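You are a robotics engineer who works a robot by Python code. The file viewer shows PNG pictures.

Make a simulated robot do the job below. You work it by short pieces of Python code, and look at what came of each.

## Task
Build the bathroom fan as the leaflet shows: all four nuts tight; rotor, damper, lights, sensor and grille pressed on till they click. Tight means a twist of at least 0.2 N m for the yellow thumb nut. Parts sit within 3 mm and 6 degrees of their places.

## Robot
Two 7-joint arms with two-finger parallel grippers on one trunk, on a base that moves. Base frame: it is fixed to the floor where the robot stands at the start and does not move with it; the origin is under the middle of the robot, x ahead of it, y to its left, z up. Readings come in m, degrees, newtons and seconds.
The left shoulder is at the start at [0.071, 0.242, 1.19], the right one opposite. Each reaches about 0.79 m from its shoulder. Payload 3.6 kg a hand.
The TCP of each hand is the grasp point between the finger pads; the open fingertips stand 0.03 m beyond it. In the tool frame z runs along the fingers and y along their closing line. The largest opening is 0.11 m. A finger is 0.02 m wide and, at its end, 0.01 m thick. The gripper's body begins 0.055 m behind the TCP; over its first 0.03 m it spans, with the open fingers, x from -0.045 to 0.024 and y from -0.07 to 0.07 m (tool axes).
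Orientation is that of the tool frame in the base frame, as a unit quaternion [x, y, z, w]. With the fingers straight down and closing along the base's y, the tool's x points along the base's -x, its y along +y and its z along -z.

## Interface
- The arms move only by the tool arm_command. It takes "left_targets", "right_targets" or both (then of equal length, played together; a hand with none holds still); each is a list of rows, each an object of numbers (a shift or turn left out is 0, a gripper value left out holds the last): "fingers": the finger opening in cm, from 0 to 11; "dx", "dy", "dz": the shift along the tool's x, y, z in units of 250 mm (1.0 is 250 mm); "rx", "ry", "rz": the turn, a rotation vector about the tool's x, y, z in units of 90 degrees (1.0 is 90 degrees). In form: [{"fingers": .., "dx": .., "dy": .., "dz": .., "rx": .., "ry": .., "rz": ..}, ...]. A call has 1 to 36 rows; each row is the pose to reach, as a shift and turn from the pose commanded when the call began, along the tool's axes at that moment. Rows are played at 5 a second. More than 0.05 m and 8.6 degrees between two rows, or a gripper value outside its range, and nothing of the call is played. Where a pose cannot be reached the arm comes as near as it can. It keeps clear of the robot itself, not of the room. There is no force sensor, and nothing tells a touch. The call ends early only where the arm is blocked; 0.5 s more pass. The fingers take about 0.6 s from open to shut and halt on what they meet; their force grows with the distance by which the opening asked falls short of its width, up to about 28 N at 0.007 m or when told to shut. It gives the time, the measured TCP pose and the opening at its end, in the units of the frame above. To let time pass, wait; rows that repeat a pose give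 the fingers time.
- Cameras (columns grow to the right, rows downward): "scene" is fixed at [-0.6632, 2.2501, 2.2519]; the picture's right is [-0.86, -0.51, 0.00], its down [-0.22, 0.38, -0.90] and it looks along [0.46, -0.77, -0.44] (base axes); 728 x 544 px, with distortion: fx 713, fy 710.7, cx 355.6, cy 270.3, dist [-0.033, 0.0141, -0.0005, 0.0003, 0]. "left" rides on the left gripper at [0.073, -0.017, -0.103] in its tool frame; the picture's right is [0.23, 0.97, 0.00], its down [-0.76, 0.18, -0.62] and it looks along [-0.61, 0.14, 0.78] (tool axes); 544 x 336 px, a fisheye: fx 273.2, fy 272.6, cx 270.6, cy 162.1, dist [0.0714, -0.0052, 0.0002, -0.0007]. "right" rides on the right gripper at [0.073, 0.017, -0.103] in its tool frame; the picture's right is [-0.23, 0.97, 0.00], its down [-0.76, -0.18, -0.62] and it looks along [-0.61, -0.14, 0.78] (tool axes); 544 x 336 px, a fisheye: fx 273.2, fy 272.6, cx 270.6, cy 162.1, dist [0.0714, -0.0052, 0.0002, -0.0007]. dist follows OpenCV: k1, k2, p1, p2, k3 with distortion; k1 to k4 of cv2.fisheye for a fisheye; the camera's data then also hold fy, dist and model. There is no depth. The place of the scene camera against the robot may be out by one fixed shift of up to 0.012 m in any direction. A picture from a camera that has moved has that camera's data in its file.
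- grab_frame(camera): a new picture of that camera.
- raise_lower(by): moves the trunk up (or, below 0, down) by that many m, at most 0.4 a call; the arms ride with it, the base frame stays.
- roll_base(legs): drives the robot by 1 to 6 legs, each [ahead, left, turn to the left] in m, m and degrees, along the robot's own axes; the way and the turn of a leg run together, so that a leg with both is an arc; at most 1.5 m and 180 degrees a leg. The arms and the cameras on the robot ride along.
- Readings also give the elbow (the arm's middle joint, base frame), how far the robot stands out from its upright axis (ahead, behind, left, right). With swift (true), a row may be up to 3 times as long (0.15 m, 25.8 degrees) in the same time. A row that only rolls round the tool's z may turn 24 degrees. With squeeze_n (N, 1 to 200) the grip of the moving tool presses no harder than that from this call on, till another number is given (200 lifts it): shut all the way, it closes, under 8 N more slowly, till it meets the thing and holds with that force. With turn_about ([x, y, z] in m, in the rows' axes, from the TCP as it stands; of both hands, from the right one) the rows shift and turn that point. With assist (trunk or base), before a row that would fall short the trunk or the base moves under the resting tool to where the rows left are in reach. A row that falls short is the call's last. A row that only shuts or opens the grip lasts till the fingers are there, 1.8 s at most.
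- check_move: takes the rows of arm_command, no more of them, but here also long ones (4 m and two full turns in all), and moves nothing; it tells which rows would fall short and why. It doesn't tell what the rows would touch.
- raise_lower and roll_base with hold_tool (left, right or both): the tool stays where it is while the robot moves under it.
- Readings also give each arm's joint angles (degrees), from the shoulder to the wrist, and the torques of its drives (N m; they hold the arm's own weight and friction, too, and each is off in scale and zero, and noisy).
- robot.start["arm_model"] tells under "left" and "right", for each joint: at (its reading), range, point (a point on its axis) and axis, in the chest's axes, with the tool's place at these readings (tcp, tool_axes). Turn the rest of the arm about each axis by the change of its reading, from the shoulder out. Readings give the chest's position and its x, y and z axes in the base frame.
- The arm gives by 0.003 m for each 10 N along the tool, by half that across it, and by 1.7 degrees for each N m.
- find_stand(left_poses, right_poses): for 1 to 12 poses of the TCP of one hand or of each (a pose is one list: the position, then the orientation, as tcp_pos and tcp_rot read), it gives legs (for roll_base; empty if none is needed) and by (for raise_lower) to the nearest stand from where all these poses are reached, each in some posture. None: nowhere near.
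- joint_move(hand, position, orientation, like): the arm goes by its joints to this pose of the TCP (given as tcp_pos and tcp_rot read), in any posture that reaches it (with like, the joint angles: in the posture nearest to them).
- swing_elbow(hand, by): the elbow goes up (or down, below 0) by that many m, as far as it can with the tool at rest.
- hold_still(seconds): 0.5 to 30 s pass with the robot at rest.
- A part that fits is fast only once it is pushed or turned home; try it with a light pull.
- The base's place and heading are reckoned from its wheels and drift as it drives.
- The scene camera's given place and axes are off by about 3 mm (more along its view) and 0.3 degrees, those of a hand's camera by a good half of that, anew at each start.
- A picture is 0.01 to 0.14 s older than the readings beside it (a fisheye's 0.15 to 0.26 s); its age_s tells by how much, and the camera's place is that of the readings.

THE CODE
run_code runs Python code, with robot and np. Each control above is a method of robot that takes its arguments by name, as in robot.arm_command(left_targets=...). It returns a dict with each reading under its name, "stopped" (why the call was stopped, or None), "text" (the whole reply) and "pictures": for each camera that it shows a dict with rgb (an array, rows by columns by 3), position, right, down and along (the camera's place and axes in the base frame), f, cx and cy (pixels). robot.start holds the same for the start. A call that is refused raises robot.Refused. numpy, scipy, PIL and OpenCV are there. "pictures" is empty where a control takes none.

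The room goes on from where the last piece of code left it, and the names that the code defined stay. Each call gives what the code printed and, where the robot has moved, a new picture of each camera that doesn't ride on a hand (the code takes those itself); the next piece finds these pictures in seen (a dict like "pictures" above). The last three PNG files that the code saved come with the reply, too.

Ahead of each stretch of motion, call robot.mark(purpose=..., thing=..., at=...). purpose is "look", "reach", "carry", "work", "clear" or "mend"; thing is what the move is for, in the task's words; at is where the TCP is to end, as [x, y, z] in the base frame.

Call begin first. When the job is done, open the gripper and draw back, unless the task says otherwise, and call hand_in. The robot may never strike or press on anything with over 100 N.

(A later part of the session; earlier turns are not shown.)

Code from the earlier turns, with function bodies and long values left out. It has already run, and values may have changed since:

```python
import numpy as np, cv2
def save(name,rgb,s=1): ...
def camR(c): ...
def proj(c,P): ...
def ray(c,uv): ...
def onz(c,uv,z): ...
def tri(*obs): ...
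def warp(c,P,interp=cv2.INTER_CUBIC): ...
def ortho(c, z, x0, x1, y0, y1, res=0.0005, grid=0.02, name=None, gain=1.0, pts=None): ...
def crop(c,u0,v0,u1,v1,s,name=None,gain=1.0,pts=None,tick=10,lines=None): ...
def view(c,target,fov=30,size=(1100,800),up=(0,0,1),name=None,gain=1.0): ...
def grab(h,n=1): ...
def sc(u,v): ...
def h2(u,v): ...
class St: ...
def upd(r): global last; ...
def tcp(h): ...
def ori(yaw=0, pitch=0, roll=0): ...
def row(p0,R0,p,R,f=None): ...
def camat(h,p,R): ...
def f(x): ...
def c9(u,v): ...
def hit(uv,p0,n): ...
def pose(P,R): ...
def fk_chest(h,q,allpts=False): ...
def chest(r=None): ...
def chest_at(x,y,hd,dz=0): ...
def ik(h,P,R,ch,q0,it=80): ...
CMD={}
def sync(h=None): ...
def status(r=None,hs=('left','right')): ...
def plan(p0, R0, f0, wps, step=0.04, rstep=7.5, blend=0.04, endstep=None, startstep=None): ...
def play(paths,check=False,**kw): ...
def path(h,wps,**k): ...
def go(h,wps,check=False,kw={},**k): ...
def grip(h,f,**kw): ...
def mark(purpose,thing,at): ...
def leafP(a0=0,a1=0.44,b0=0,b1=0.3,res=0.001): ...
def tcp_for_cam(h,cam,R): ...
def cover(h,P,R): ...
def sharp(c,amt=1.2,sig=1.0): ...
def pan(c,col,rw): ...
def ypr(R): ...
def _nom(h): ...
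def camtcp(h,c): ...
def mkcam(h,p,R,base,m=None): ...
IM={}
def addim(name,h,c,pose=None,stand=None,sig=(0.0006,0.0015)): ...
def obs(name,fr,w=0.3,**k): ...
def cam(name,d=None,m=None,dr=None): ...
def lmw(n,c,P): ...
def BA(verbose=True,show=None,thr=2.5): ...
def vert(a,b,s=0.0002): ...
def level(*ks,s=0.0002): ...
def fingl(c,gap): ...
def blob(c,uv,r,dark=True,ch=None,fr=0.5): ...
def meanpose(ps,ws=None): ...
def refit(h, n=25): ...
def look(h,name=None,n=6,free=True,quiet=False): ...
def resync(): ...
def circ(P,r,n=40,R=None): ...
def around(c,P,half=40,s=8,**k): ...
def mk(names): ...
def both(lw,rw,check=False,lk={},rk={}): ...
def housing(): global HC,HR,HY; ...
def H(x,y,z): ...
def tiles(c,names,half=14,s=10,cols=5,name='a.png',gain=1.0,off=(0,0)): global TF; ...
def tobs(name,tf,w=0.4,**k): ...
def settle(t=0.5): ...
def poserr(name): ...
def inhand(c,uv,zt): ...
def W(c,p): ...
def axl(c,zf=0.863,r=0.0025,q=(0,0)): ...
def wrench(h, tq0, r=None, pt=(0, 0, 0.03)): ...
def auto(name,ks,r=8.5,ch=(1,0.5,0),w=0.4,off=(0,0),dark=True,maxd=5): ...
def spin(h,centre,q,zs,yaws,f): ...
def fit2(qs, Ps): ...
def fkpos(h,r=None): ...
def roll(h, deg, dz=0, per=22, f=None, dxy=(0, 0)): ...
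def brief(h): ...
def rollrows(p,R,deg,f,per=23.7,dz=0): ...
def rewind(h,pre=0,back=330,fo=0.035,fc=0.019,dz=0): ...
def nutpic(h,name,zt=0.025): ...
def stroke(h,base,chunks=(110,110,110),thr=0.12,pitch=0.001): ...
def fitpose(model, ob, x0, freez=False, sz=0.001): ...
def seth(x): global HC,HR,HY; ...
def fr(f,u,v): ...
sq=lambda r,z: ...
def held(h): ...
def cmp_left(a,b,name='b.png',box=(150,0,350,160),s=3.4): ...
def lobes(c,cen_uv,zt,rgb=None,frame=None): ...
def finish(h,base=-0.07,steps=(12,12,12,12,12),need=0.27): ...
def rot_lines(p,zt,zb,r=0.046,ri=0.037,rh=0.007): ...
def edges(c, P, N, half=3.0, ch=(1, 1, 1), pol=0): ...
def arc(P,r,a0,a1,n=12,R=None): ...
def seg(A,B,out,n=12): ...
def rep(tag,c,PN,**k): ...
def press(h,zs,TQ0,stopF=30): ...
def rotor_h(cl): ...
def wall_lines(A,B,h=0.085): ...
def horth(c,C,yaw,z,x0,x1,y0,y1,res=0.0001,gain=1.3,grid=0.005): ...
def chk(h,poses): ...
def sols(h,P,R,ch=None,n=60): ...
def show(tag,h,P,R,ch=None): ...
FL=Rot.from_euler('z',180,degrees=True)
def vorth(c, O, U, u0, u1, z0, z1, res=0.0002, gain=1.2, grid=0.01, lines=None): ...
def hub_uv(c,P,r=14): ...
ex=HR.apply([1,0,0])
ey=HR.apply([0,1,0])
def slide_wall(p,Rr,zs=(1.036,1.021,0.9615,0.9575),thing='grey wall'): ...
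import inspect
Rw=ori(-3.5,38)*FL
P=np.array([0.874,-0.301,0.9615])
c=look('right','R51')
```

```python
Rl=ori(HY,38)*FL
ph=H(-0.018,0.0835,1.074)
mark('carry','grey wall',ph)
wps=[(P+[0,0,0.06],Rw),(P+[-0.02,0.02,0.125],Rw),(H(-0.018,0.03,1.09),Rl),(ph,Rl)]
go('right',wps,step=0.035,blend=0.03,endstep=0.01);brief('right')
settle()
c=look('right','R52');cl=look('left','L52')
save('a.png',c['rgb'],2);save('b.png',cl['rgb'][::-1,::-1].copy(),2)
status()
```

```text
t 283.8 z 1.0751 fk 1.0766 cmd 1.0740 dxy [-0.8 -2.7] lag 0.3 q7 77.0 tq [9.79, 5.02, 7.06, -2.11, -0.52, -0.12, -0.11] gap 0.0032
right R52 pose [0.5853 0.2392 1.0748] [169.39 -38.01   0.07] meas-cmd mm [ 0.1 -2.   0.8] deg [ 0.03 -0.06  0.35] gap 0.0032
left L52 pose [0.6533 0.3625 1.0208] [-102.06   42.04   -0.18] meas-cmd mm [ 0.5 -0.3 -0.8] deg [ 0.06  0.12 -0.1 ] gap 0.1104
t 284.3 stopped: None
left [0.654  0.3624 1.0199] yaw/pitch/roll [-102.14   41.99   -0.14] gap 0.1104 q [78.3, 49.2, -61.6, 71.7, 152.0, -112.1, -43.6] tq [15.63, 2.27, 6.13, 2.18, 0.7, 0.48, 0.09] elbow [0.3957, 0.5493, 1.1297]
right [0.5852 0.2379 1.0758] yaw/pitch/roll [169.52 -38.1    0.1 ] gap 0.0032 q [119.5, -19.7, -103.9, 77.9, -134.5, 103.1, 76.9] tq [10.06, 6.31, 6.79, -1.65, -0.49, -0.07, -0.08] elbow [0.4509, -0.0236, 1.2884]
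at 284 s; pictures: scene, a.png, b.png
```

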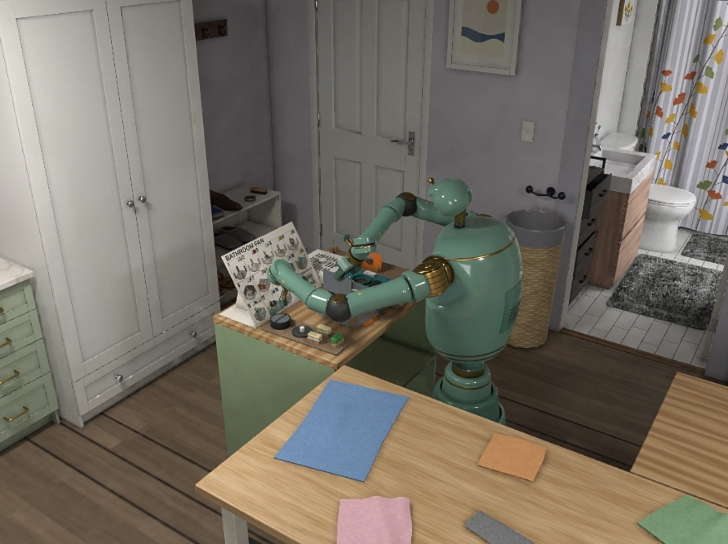

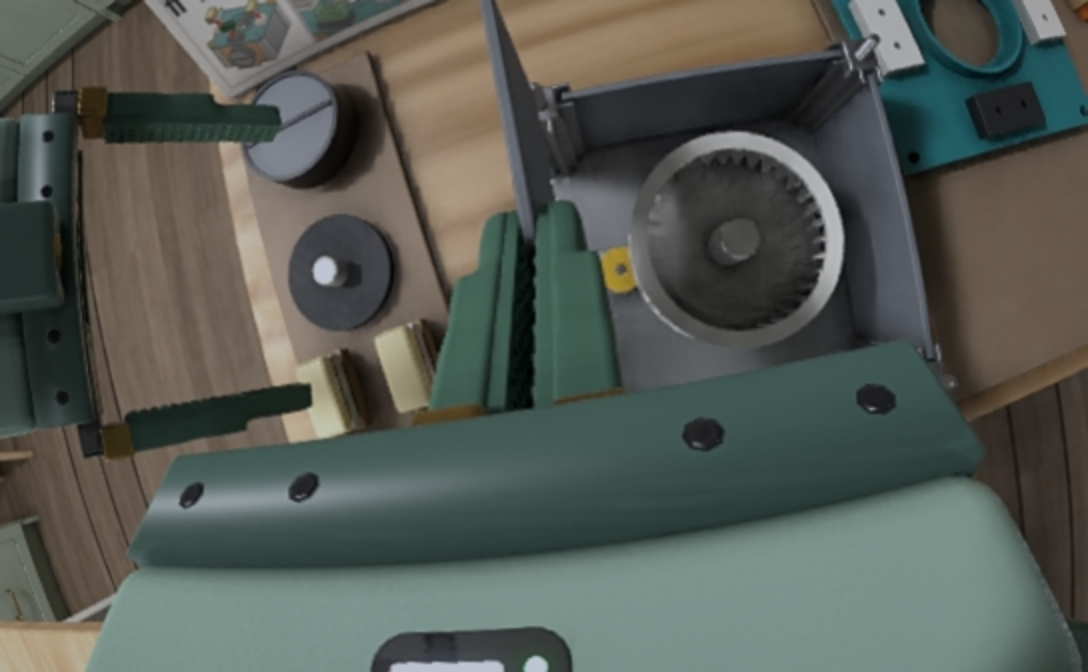

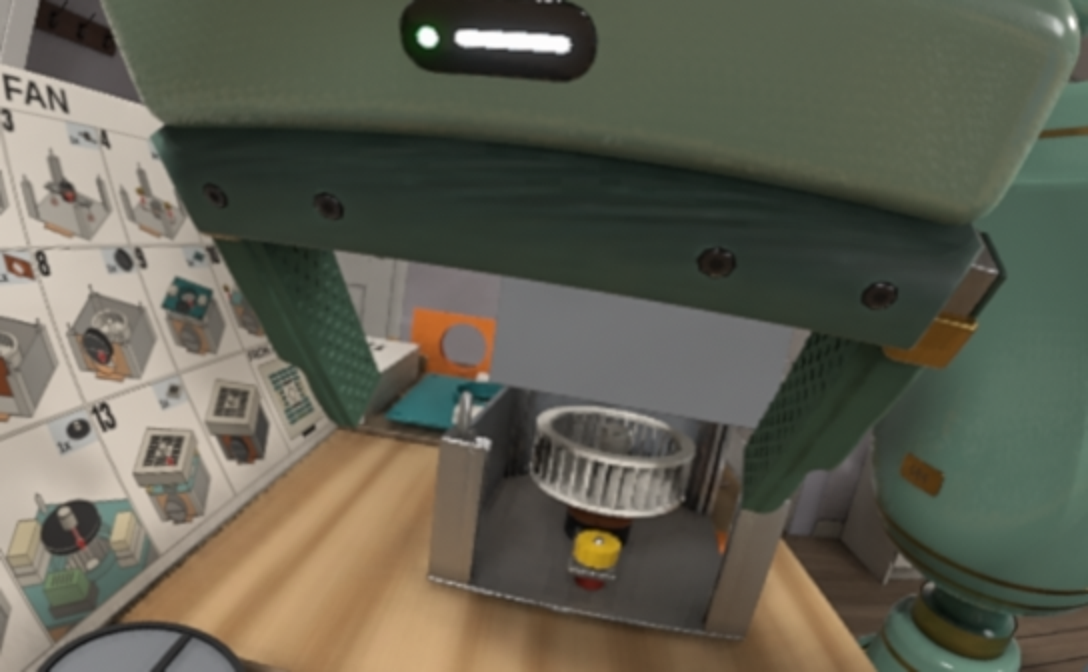

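```python
im1=vorth(cl,H(0,0.0835,0),-ex,-0.10,0.10,0.93,1.01,res=0.0002)
im2=horth(c,HC,HY,0.949,0.04,0.11,0.05,0.12,res=0.0001)
im3=horth(c,HC,HY,0.949,0.04,0.11,-0.11,-0.04,res=0.0001)
save('a.png',im1);save('b.png',np.hstack([im2[:690,:690],im3[:690,:690]]))
print(ex,ey,HC,HY)
print('tcp in housing',HR.inv().apply(c['tp']-HC))
```

```text
[ 0.9823 -0.1874  0.    ] [0.1874 0.9823 0.    ] [0.5877 0.1553 0.    ] -10.8
tcp in housing [-0.0181  0.0819  1.0748]
at 284 s; pictures: a.png, b.png
```

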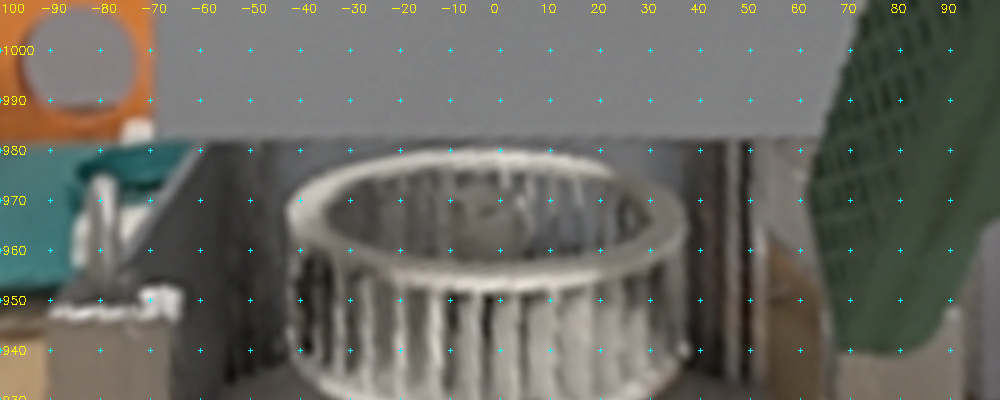

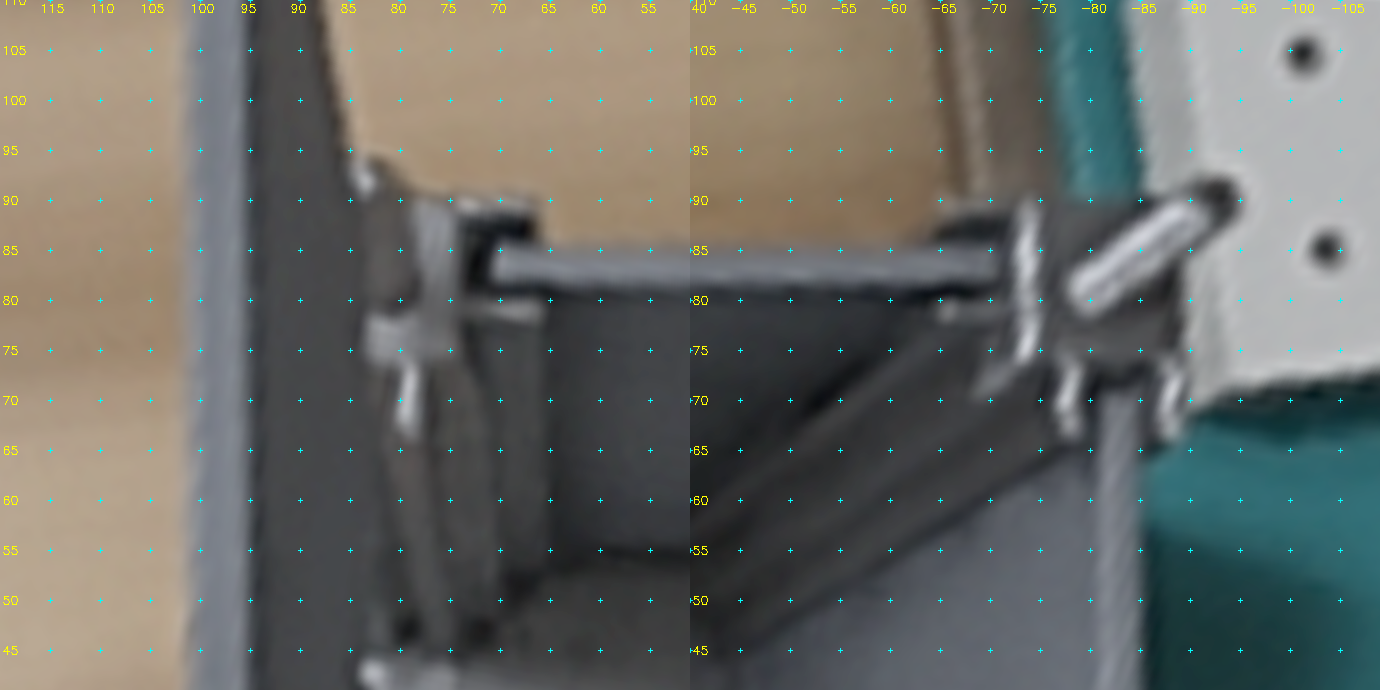

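```python
ok=slide_wall(H(-0.017,0.0848,0),Rl,zs=(1.036,1.021,0.9615,0.9585),thing='grey wall')
print(ok)
settle()
c=look('right','R53');cl=look('left','L53')
save('a.png',c['rgb'],2);save('b.png',vorth(cl,H(0,0.0835,0),-ex,-0.10,0.10,0.85,1.0,res=0.0002))
```

```text
t 285.5 z 1.0351 fk 1.0370 cmd 1.0360 dxy [ 0.2 -1.8] lag 0.3 q7 80.4 tq [10.52, 4.31, 6.78, -1.33, -0.48, -0.03, -0.13] gap 0.0032
[ 1.5347 -0.2888 -1.539 ]
t 286.6 z 1.0198 fk 1.0214 cmd 1.0210 dxy [ 0. -2.] lag 0.2 q7 81.7 tq [9.76, 3.95, 6.68, -1.63, -0.39, -0.1, -0.1] gap 0.0032
[ 1.0777 -0.7002 -0.0925]
t 287.8 z 0.9580 fk 0.9597 cmd 0.9585 dxy [-0.1 -1.1] lag 0.0 q7 86.8 tq [9.34, 2.8, 5.91, -0.54, -0.24, 0.04, -0.11] gap 0.0032
[ 2.5986 -0.3095 -0.5749]
True
right R53 pose [0.5862 0.2413 0.9582] [169.25 -38.02   0.1 ] meas-cmd mm [-0.8 -0.6 -0.4] deg [ 0.15 -0.05  0.15] gap 0.0032
left L53 pose [0.6531 0.3627 1.0207] [-102.04   42.07   -0.2 ] meas-cmd mm [ 0.   0.1 -1. ] deg [-0.01  0.1  -0.05] gap 0.1104
at 288 s; pictures: scene, a.png, b.png
```

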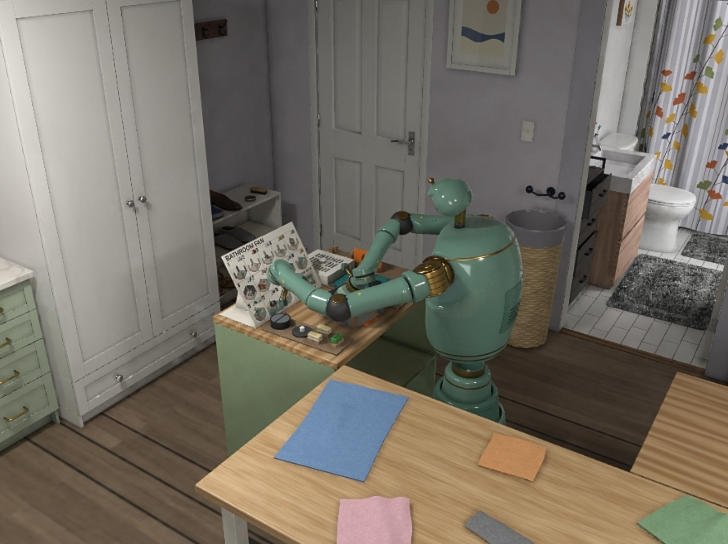

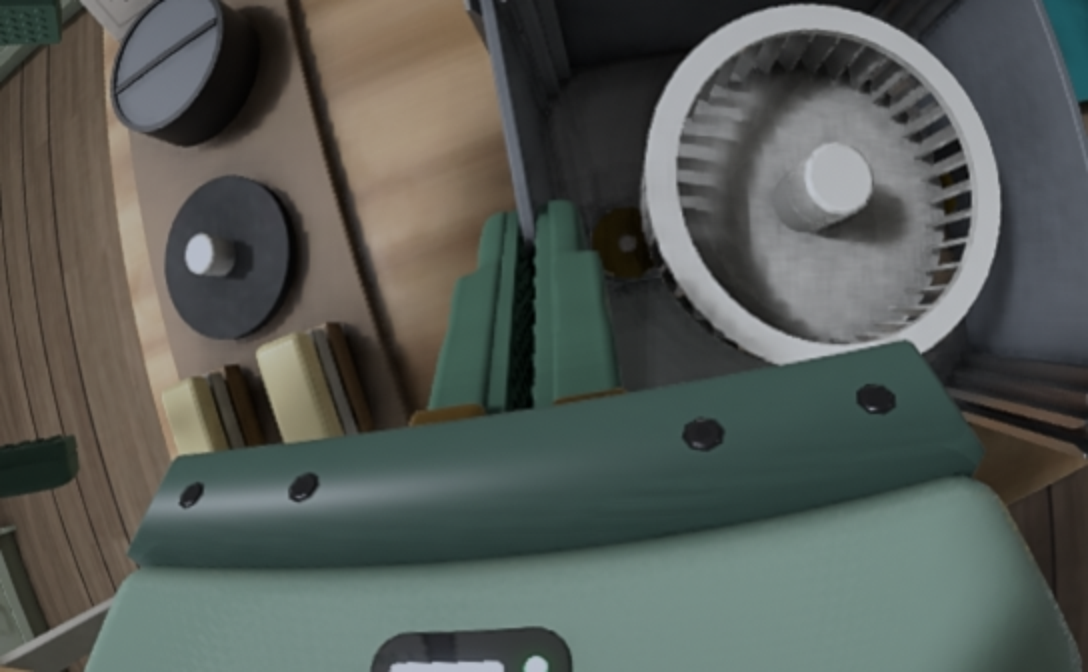

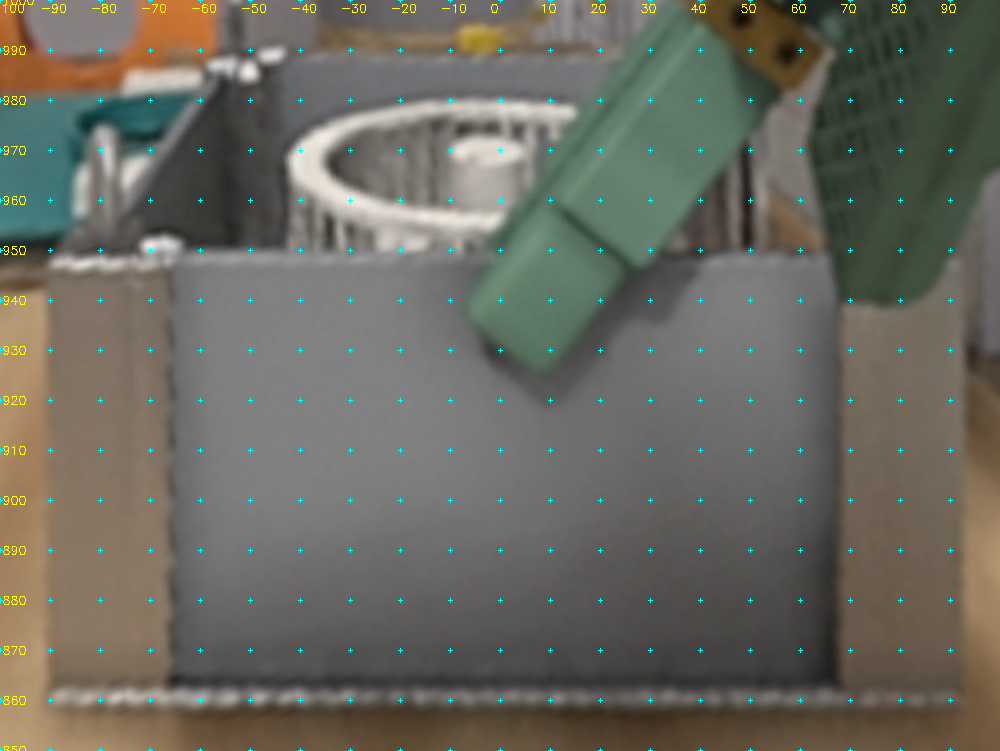

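```python
print(list(IM.keys()))
D0=np.array([0.6545,-0.2111,0]);D1=np.array([0.7958,-0.2194,0]);DC=(D0+D1)/2;DU=(D1-D0)/np.linalg.norm(D1-D0)
good=[]
for k,cc in IM.items():
    try:
        uv=proj(cc,DC+[0,0,0.91]);d=np.linalg.norm(cc['position']-(DC+[0,0,0.91]))
        if 0<uv[0]<cc['rgb'].shape[1] and 0<uv[1]<cc['rgb'].shape[0]: good.append(k);print(k,np.round(uv),round(d,3),np.round(cc['position'],3))
    except Exception as e: print(k,e)
```

```text
['L0', 'R0', 'L1', 'R1', 'S0', 'LC', 'L2', 'R3', 'R4', 'R5', 'L3', 'R6', 'R7', 'R8', 'R9', 'R10', 'R11', 'R12', 'R13', 'R14', 'L4', 'R15', 'R16', 'L5', 'R17', 'R18', 'R19', 'L6', 'R20', 'R21', 'L7', 'R22', 'L8', 'R23', 'L9', 'R24', 'R25', 'L10', 'R26', 'R27', 'R28', 'L11', 'R29', 'R30', 'L12', 'R31', 'L13', 'R32', 'L14', 'R33', 'L15', 'R34', 'L16', 'R35', 'R36', 'L17', 'R37', 'L18', 'R38', 'R39', 'S5', 'R40', 'L19', 'R41', 'R42', 'L20', 'R43', 'L21', 'R44', 'L22', 'R45', 'L23', 'R46', 'L24', 'R47', 'R50', 'R51', 'R52', 'L52', 'R53', 'L53']
L0 'position'
R0 'position'
L1 'position'
R1 'position'
S0 'position'
LC 'position'
L2 'position'
R3 'position'
R4 'position'
R5 'position'
L3 'position'
R6 'position'
R7 'position'
R8 'position'
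R9 'position'
R10 'position'
R11 'position'
R12 'position'
R13 'position'
R14 'position'
L4 'position'
R15 'position'
R16 'position'
L5 'position'
R17 'position'
R18 'position'
R19 'position'
L6 'position'
R20 'position'
R21 'position'
L7 'position'
R22 'position'
L8 'position'
R23 'position'
L9 'position'
R24 'position'
R25 'position'
L10 'position'
R26 'position'
R27 'position'
R28 'position'
L11 'position'
R29 'position'
R30 'position'
L12 'position'
R31 'position'
L13 'position'
R32 'position'
L14 'position'
R33 'position'
L15 'position'
R34 'position'
L16 'position'
R35 'position'
R36 'position'
L17 'position'
R37 'position'
L18 'position'
R38 'position'
R39 'position'
S5 'position'
R40 'position'
L19 'position'
R41 'position'
R42 'position'
L20 'position'
R43 'position'
L21 'position'
R44 'position'
L22 'position'
R45 'position'
L23 'position'
R46 'position'
L24 'position'
R47 'position'
R50 'position'
R51 'position'
R52 'position'
L52 'position'
R53 'position'
L53 'position'
at 288 s; pictures: none, as the robot has not moved
```

```python
for k in IM:
    try:
        cc=cam(k);uv=proj(cc,DC+[0,0,0.91]);d=np.linalg.norm(cc['position']-(DC+[0,0,0.91]))
        if 0<uv[0]<cc['rgb'].shape[1] and 0<uv[1]<cc['rgb'].shape[0] and d<0.5: print(k,np.round(uv),round(d,3),np.round(cc['position'],3))
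    except Exception as e: print(k,e)
```

```text
R3 [310. 319.] 0.357 [ 0.388 -0.204  1.026]
R5 [260. 336.] 0.445 [0.545 0.173 1.033]
R12 [143. 324.] 0.432 [0.52  0.149 1.021]
R14 [371. 311.] 0.361 [ 0.384 -0.24   1.026]
R15 [376. 331.] 0.354 [ 0.384 -0.243  0.999]
R19 [185. 293.] 0.351 [ 0.46  -0.03   1.047]
R20 [181. 317.] 0.337 [ 0.462 -0.032  1.014]
R21 [ 76. 298.] 0.474 [0.524 0.195 1.036]
R22 [ 71. 313.] 0.467 [0.524 0.193 1.012]
R23 [202. 325.] 0.399 [ 0.395 -0.024  1.028]
R26 [134. 322.] 0.431 [0.517 0.146 1.021]
R32 [240. 324.] 0.377 [ 0.393 -0.079  1.027]
R34 [327. 244.] 0.25 [ 0.516 -0.218  1.048]
R35 [334. 284.] 0.233 [ 0.515 -0.218  1.01 ]
R36 [ 10. 225.] 0.462 [0.512 0.161 1.072]
R37 [134. 310.] 0.48 [0.53  0.2   1.051]
R38 [ 40. 265.] 0.463 [0.517 0.174 1.051]
R39 [140. 312.] 0.481 [0.534 0.203 1.05 ]
R40 [315. 319.] 0.258 [ 0.873 -0.241  1.12 ]
R44 [268. 328.] 0.269 [ 0.876 -0.286  1.122]
R47 [231. 334.] 0.274 [ 0.867 -0.318  1.122]
R50 [231. 334.] 0.274 [ 0.867 -0.318  1.122]
at 288 s; pictures: none, as the robot has not moved
```

```python
a=vorth(cam('L52'),DC,-DU,-0.09,0.09,0.855,0.975,res=0.0002)
save('a.png',a)
cc=cam('R34');save('b.png',around(cc,DC+[0,-0.01,0.91],half=70,s=6) if False else cc['rgb'][120:336,220:440].copy(),4)
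cc=cam('R35');save('c.png',cc['rgb'][120:336,220:440].copy(),4)
```

```text
at 288 s; pictures: a.png, b.png, c.png
```

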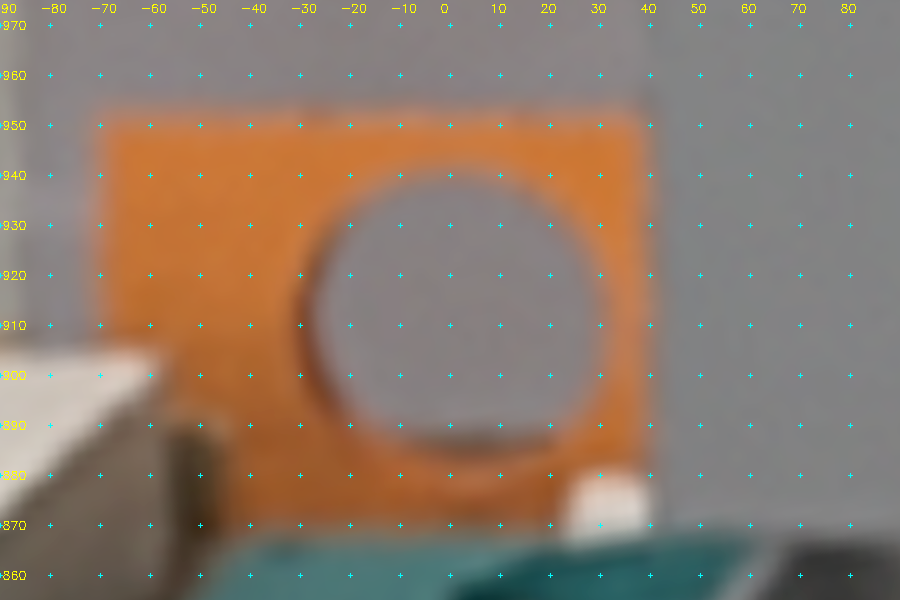

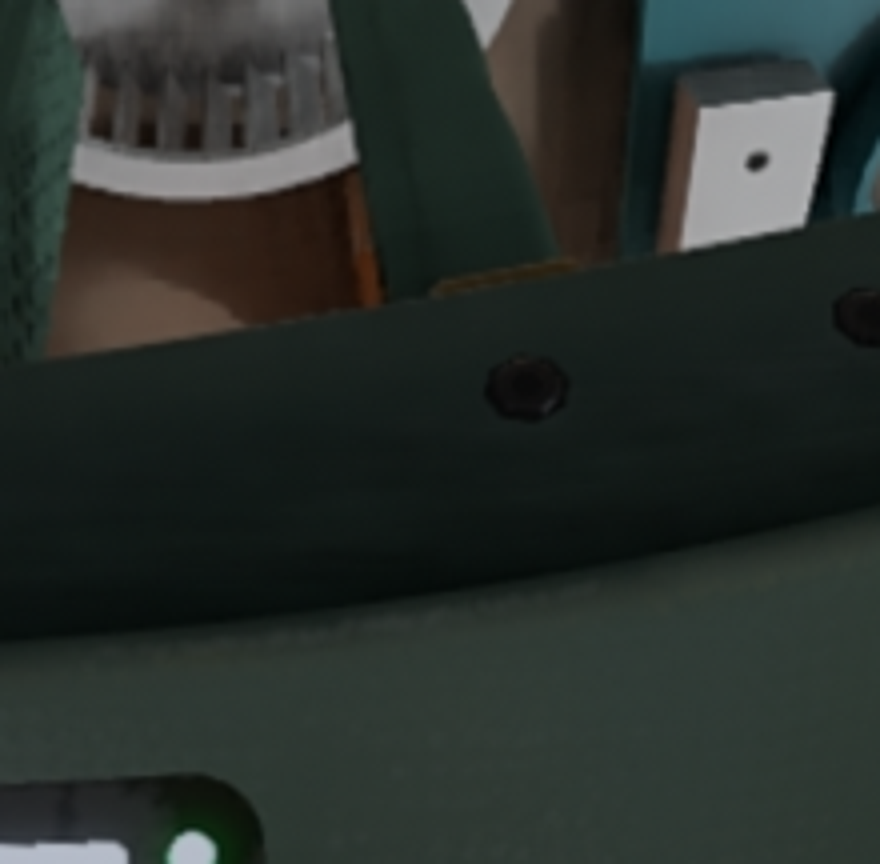

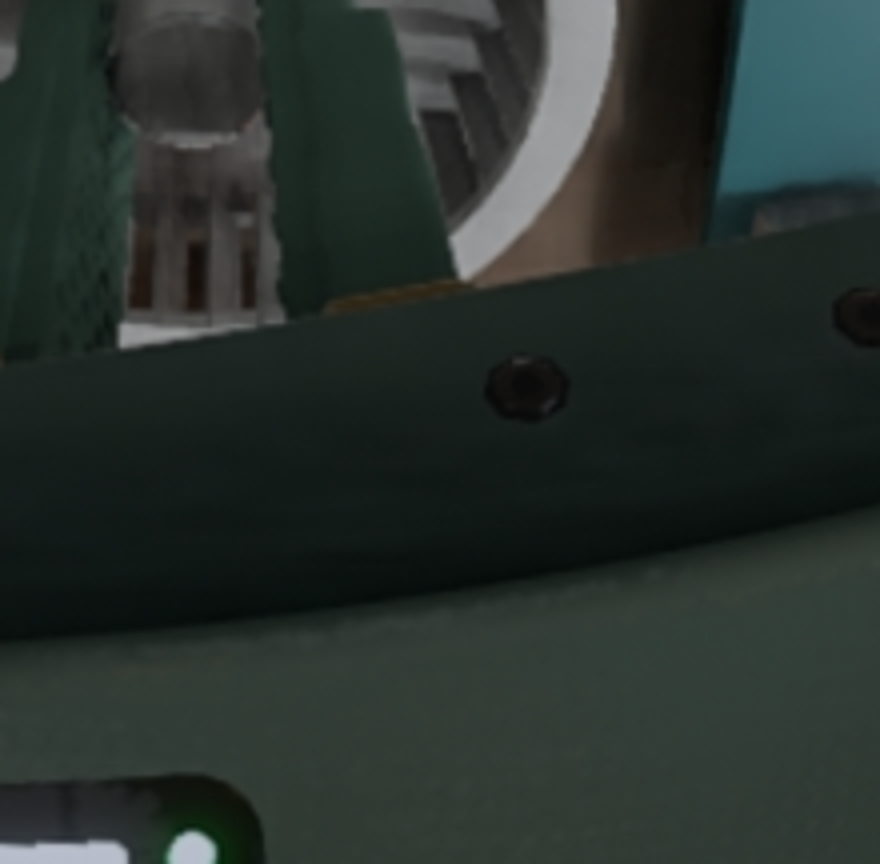

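```python
print([ (j['range']) for j in robot.start['arm_model']['right']['joints']] if 'joints' in robot.start['arm_model']['right'] else robot.start['arm_model']['right'])
Pn=DC-0.04*DU+[0,0,0.963];Pf=DC+0.04*DU+[0,0,0.963]
for tag,P_,R_ in [('pick near',Pn,ori(-3.4)),('pick near FL',Pn,ori(-3.4)*FL),('pick far FL',Pf,ori(-3.4)*FL),
   ('place near',H(-0.0835,0.04,0.96),ori(HY-90)),('place near FL',H(-0.0835,0.04,0.96),ori(HY-90)*FL),('place near hi',H(-0.0835,0.04,1.075),ori(HY-90)),('place near FL hi',H(-0.0835,0.04,1.075),ori(HY-90)*FL),('place far FL',H(-0.0835,-0.04,0.96),ori(HY-90)*FL)]:
    show(tag,'right',P_,R_)
```

```text
{'at': [128.02, 31.52, -78.79, 115.85, -99.46, 126.56, -134.3], 'range': [[-66.0, 170.0], [-23.0, 147.0], [-147.0, 147.0], [2.0, 144.0], [-164.0, 164.0], [-164.0, 164.0], [-172.0, 172.0]], 'point': [[0.0194, -0.1737, 0.0002], [0.0194, -0.2418, 0.0002], [0.0822, -0.2907, 0.0494], [0.2371, -0.3805, 0.1778], [0.2549, -0.2932, 0.2154], [0.2476, -0.1012, 0.2532], [0.2554, -0.1012, 0.1987]], 'axis': [[0.0, -1.0, -0.0001], [0.6164, 0.0, -0.7875], [0.6713, -0.5228, 0.5254], [-0.6846, -0.1658, 0.7098], [-0.0371, 0.9805, 0.1932], [-0.5429, 0.6045, -0.583], [0.1417, 0.0001, -0.9899]], 'slides': [False, False, False, False, False, False, False], 'tcp': [0.2746, -0.1012, 0.0651], 'tool_axes': [[-0.9899, -0.0006, -0.1417], [-0.0006, 1.0, 0.0], [0.1417, 0.0001, -0.9899]]}
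pick near 42
    [ 63. -15.  34.  78.  66. 163.  78.] elbow z 1.04
    [ 115.   38. -128.   78.  -92.   80. -168.] elbow z 1.25
    [ 124.   31. -146.   78.  -73.   68. -170.] elbow z 1.29
    [  60.   26.  -26.   78.  114. -162.   95.] elbow z 1.04
    [ 103.   43. -106.   78.  125.  -94.   66.] elbow z 1.21
    [ 124.   31. -146.   78.  145.  -68.   47.] elbow z 1.29
pick near FL 44
    [  63.  -15.   34.   78.   66.  163. -102.] elbow z 1.04
    [ 106.   42. -111.   78. -107.   91.   10.] elbow z 1.22
    [ 124.   31. -146.   78.  -73.   68.   10.] elbow z 1.29
    [  65.  -17.   37.   78.   24. -157. -142.] elbow z 1.04
    [ 104.   43. -108.   78.  125.  -93. -115.] elbow z 1.21
    [ 122.   33. -142.   78.  142.  -71. -130.] elbow z 1.28
pick far FL 38
    [ 75.   5.   5.  40. 126. 136. -55.] elbow z 1.10
    [ 104.   23. -120.   40.  -92.   92.  -11.] elbow z 1.21
    [ 110.   18. -146.   40.  -63.   83.  -13.] elbow z 1.23
    [  76.   14.  -22.   40.   75. -132. -125.] elbow z 1.11
    [  95.   25.  -93.   40.  124. -103. -130.] elbow z 1.18
    [ 110.   18. -145.   40.  163.  -83. -145.] elbow z 1.23
place near 33
    [ 62. -16. -59.  82. 151. 163. -76.] elbow z 1.03
    [  95.   -9.  -94.   82. -125.  104.  -21.] elbow z 1.17
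    [ 127.  -22. -130.   82.  -61.   60.  -18.] elbow z 1.31
    [  80.  -10.  -79.   82.  114. -126. -127.] elbow z 1.11
    [ 106.  -11. -106.   82.  126.  -88. -143.] elbow z 1.23
    [ 125.  -20. -127.   82.  147.  -63. -163.] elbow z 1.31
place near FL 51
    [ 62. -16. -59.  82. 151. 163. 104.] elbow z 1.03
    [ 101.  -10. -101.   82. -113.   94.  163.] elbow z 1.20
    [ 127.  -22. -130.   82.  -61.   60.  162.] elbow z 1.31
    [  62.  -16.  -60.   82.  117. -163.   70.] elbow z 1.03
    [ 115.  -14. -116.   82.  134.  -75.   29.] elbow z 1.27
    [ 127.  -22. -130.   82.  151.  -60.   14.] elbow z 1.31
place near hi 25
    [  90.  -13.  -67.   80. -163.  148.  -50.] elbow z 1.16
    [ 124.  -11. -105.   81.  -88.   91.  -22.] elbow z 1.32
    [ 147.  -22. -130.   81.  -41.   69.  -35.] elbow z 1.39
    [  85.  -15.  -62.   81.  143. -163.  -98.] elbow z 1.14
    [ 123.  -10. -104.   81.  146.  -92. -147.] elbow z 1.31
    [ 138.  -16. -121.   80.  162.  -76. -165.] elbow z 1.37
place near FL hi 35
    [  95.  -11.  -73.   81. -147.  136.  140.] elbow z 1.19
    [ 139.  -17. -122.   81.  -58.   75.  152.] elbow z 1.37
    [ 147.  -22. -130.   81.  -41.   69.  145.] elbow z 1.39
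    [  87.  -14.  -64.   81.  140. -156.   77.] elbow z 1.15
    [118.  -9. -98.  81. 142. -99.  38.] elbow z 1.29
    [ 139.  -17. -121.   81.  163.  -75.   15.] elbow z 1.37
place far FL 32
    [  81.    5.  -80.  101. -150.  126.  150.] elbow z 1.10
    [ 133.  -12. -133.  101.  -64.   50.  169.] elbow z 1.35
    [ 143.  -22. -143.  101.  -34.   39.  152.] elbow z 1.38
    [  78.    5.  -78.  101.  119. -130.   60.] elbow z 1.09
    [ 118.   -1. -118.  101.  126.  -71.   33.] elbow z 1.29
    [ 142.  -21. -142.  101.  163.  -39.   -5.] elbow z 1.37
at 288 s; pictures: none, as the robot has not moved
```

```python
p=CMD['right'][0].copy()
Rd=ori(-3.4)*FL
Pn=DC-0.042*DU+[0,0,0.962]
wps=[(p+[0,0,0.0],Rl,0.018)]
mark('clear','grey wall',p+[0,0,0.07])
grip('right',0.018)
wps=[(p+[0,0,0.075],Rl,0.018),(np.array([0.66,-0.1,1.04]),ori(-5,8)*FL,0.024),(Pn+[0,0,0.07],Rd,0.024),(Pn+[0,0,0.038],Rd,0.024)]
mark('reach','orange duct wall',Pn+[0,0,0.038])
go('right',wps,step=0.04,blend=0.03,endstep=0.012);brief('right')
settle();status()
c=look('right','R54');cl=look('left','L54')
save('a.png',c['rgb'],2);save('b.png',horth(c,DC,-3.4,0.953,-0.09,0.02,-0.04,0.04,res=0.00015))
```

```text
t 292.7 z 1.0003 fk 1.0022 cmd 1.0000 dxy [-2.6 -2.8] lag 0.2 q7 8.2 tq [11.81, -0.76, 7.64, -0.54, -0.07, -0.05, -0.07] gap 0.0233
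t 293.2 stopped: None
left [0.6532 0.3625 1.0198] yaw/pitch/roll [-102.18   42.06   -0.25] gap 0.1104 q [78.3, 49.2, -61.6, 71.7, 152.0, -112.1, -43.6] tq [15.94, 2.03, 6.51, 2.49, 0.6, 0.49, 0.06] elbow [0.3957, 0.5493, 1.1297]
right [ 0.6806 -0.2154  1.0004] yaw/pitch/roll [176.79  -0.23  -0.11] gap 0.0233 q [111.4, 43.3, -111.9, 79.8, -106.9, 95.0, 8.4] tq [12.47, -1.11, 7.7, -0.72, 0.01, 0.0, -0.07] elbow [0.4268, -0.3483, 1.2394]
right R54 pose [ 0.6819 -0.2142  1.0001] [176.69  -0.12  -0.07] meas-cmd mm [-2.2 -2.3  0.2] deg [-0.14 -0.2   0.17] gap 0.0233
left L54 pose [0.6532 0.3622 1.0207] [-102.09   42.07   -0.26] meas-cmd mm [ 0.3 -0.8 -0.8] deg [-0.03  0.01 -0.05] gap 0.1104
at 293 s; pictures: scene, a.png, b.png
```

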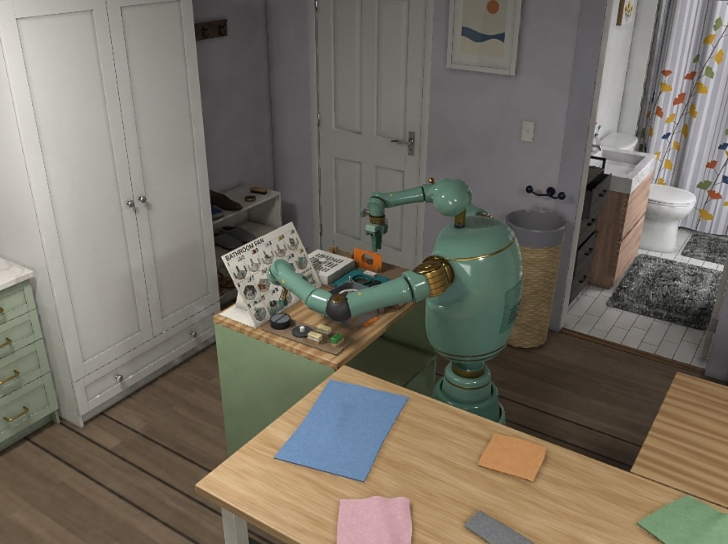

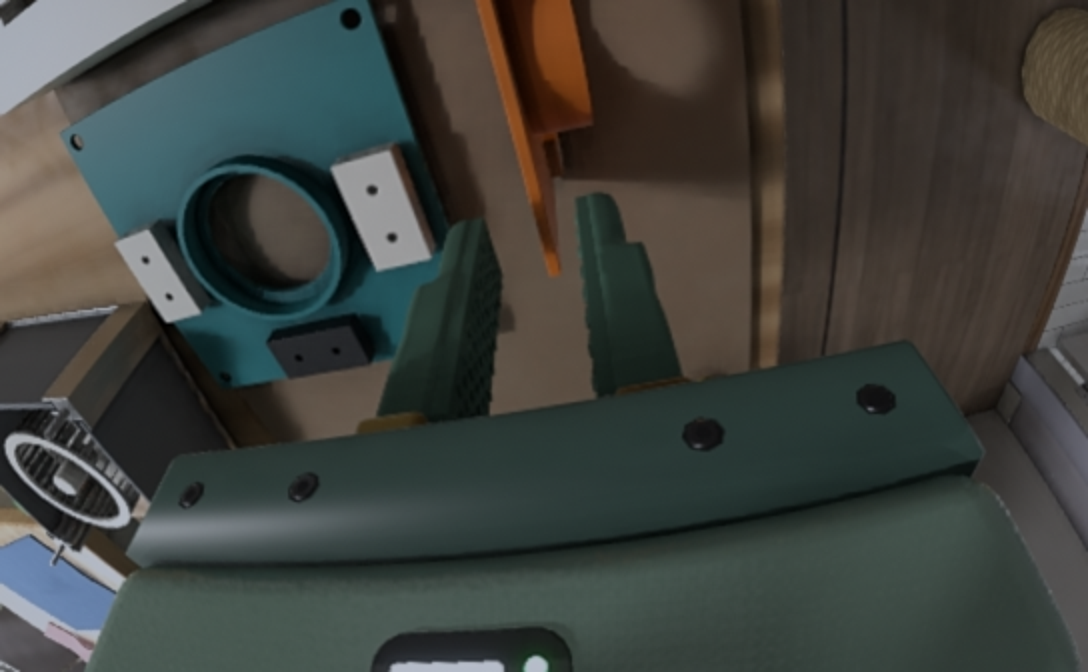

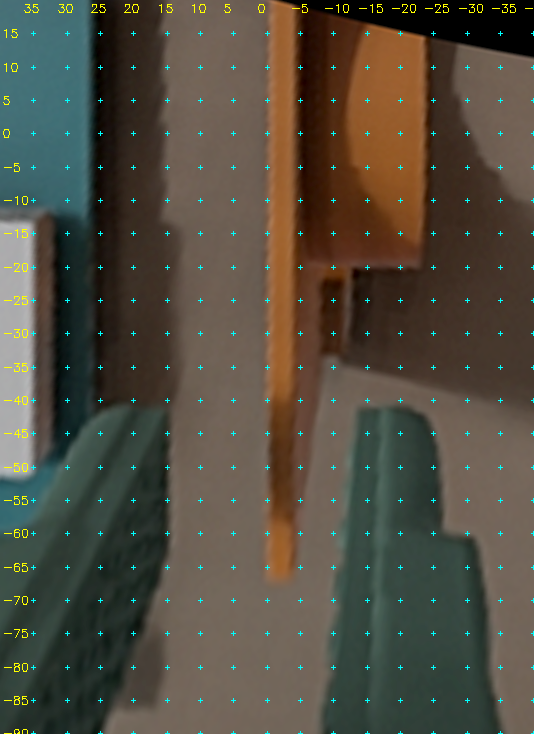

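```python
DV=np.array([-DU[1],DU[0],0])
Pg=DC-0.039*DU-0.0018*DV+[0,0,0.9625]
mark('reach','orange duct wall',Pg)
go('right',[(Pg+[0,0,0.02],Rd),(Pg,Rd,0.02)],step=0.02,blend=0.008);brief('right')
grip('right',0.0);brief('right')
settle()
c=look('right','R55');save('a.png',c['rgb'],2);save('b.png',horth(c,DC,-3.4,0.952,-0.09,0.02,-0.04,0.04,res=0.00015))
print('tcp in D',(c['tp']-DC)@DU,(c['tp']-DC)@DV)
Rf=ori(HY-90)*FL
chk('right',[(Pg+[0,0,0.12],Rd),(np.array([0.6,0,1.085]),ori(-52)*FL),(H(-0.0835,0.043,1.075),Rf),(H(-0.0835,0.043,0.96),Rf)])
```

```text
t 294.4 z 0.9624 fk 0.9635 cmd 0.9625 dxy [ 0.5 -0.5] lag 0.1 q7 9.5 tq [12.65, 0.1, 7.54, -0.44, 0.0, 0.0, -0.05] gap 0.02
t 295.4 z 0.9622 fk 0.9637 cmd 0.9625 dxy [ 1.  -0.4] lag 0.1 q7 9.5 tq [11.99, -0.51, 7.43, -0.65, 0.01, -0.02, -0.11] gap 0.0034
right R55 pose [ 0.6863 -0.2148  0.9622] [176.65   0.02  -0.14] meas-cmd mm [ 0.3 -0.  -0.6] deg [-0.25  0.05  0.09] gap 0.0034
tcp in D -0.038832014018829825 -0.001834138579882018
every row is in reach
at 296 s; pictures: scene, a.png, b.png
```

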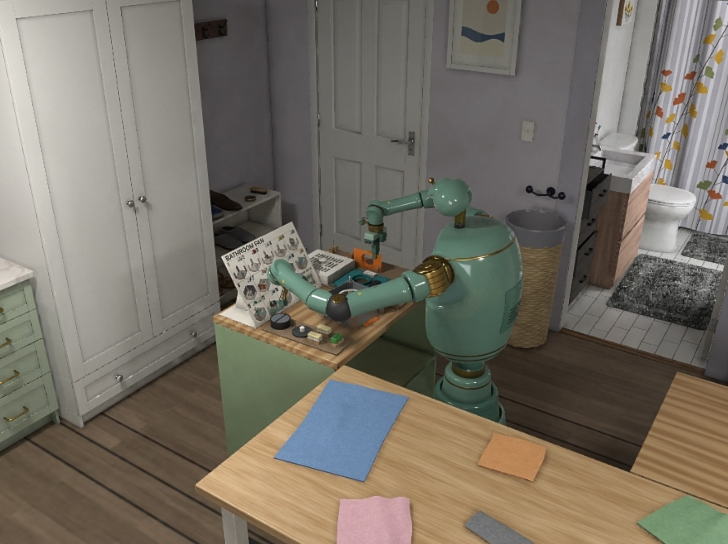

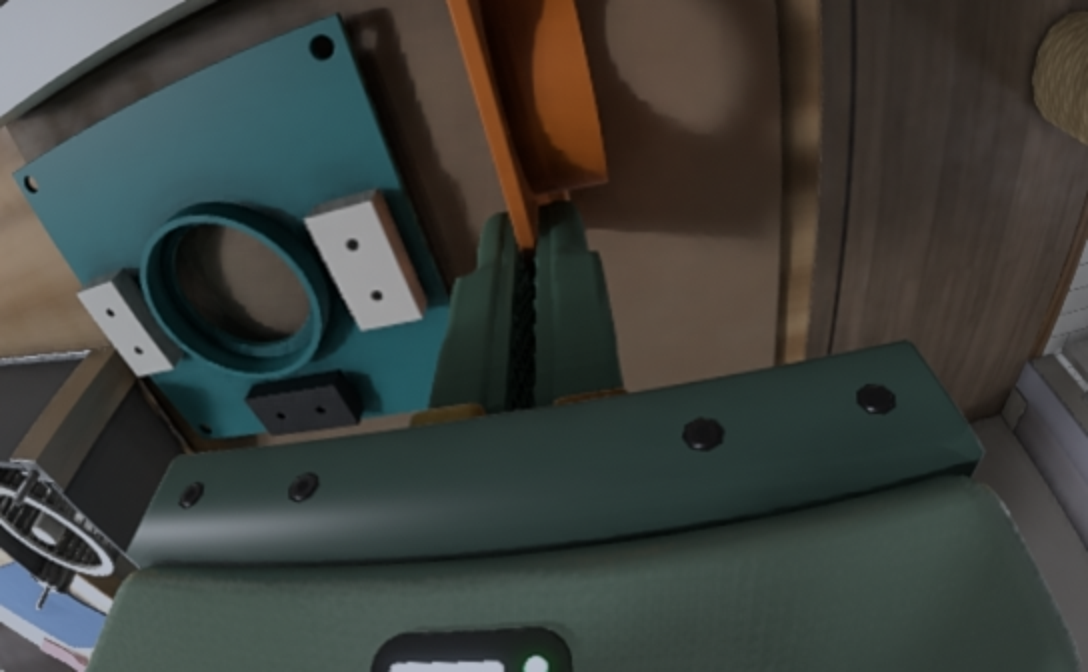

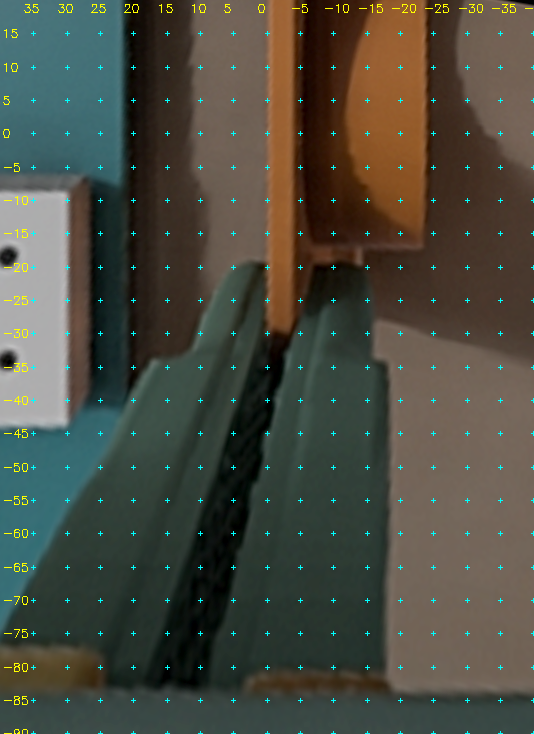

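```python
ph=H(-0.0835,0.0423,1.074)
mark('carry','orange duct wall',ph)
wps=[(Pg+[0,0,0.05],Rd),(Pg+[-0.02,0.03,0.115],ori(-12)*FL),(np.array([0.57,0.03,1.09]),ori(-62)*FL),(H(-0.0835,0.03,1.088),Rf),(ph,Rf)]
go('right',wps,step=0.035,blend=0.03,endstep=0.01);brief('right')
settle();status()
c=look('right','R56');cl=look('left','L56')
save('a.png',c['rgb'],2);save('b.png',cl['rgb'][::-1,::-1].copy(),2)
save('c.png',horth(c,HC,HY,0.949,-0.12,-0.04,0.0,0.11,res=0.00012))
print('tcp in housing',HR.inv().apply(c['tp']-HC))
```

```text
t 299.9 z 1.0726 fk 1.0722 cmd 1.0740 dxy [-0.2  1.9] lag -0.1 q7 155.3 tq [10.55, 3.68, 8.3, -0.74, -0.02, 0.01, -0.04] gap 0.0034
t 300.4 stopped: None
left [0.6532 0.3627 1.0197] yaw/pitch/roll [-102.18   42.06   -0.25] gap 0.1104 q [78.0, 49.0, -61.6, 71.4, 151.8, -112.0, -44.0] tq [15.59, 2.41, 6.13, 2.25, 0.68, 0.46, 0.07] elbow [0.3978, 0.5513, 1.1315]
right [0.5133 0.214  1.0729] yaw/pitch/roll [79.13 -0.13  0.34] gap 0.0034 q [110.3, -9.4, -90.6, 79.9, -113.0, 109.1, 155.3] tq [10.94, 3.59, 7.81, -0.61, 0.06, 0.03, -0.1] elbow [0.4775, -0.074, 1.2603]
right R56 pose [0.5132 0.2133 1.073 ] [79.15 -0.04  0.16] meas-cmd mm [-0.6  1.3 -1.3] deg [-0.1  -0.24 -0.09] gap 0.0034
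left L56 pose [0.6532 0.3622 1.0206] [-102.09   42.08   -0.26] meas-cmd mm [ 0.3 -0.6 -0.9] deg [-0.04  0.01 -0.05] gap 0.1104
tcp in housing [-0.084  0.043  1.073]
at 300 s; pictures: scene, a.png, b.png, c.png
```

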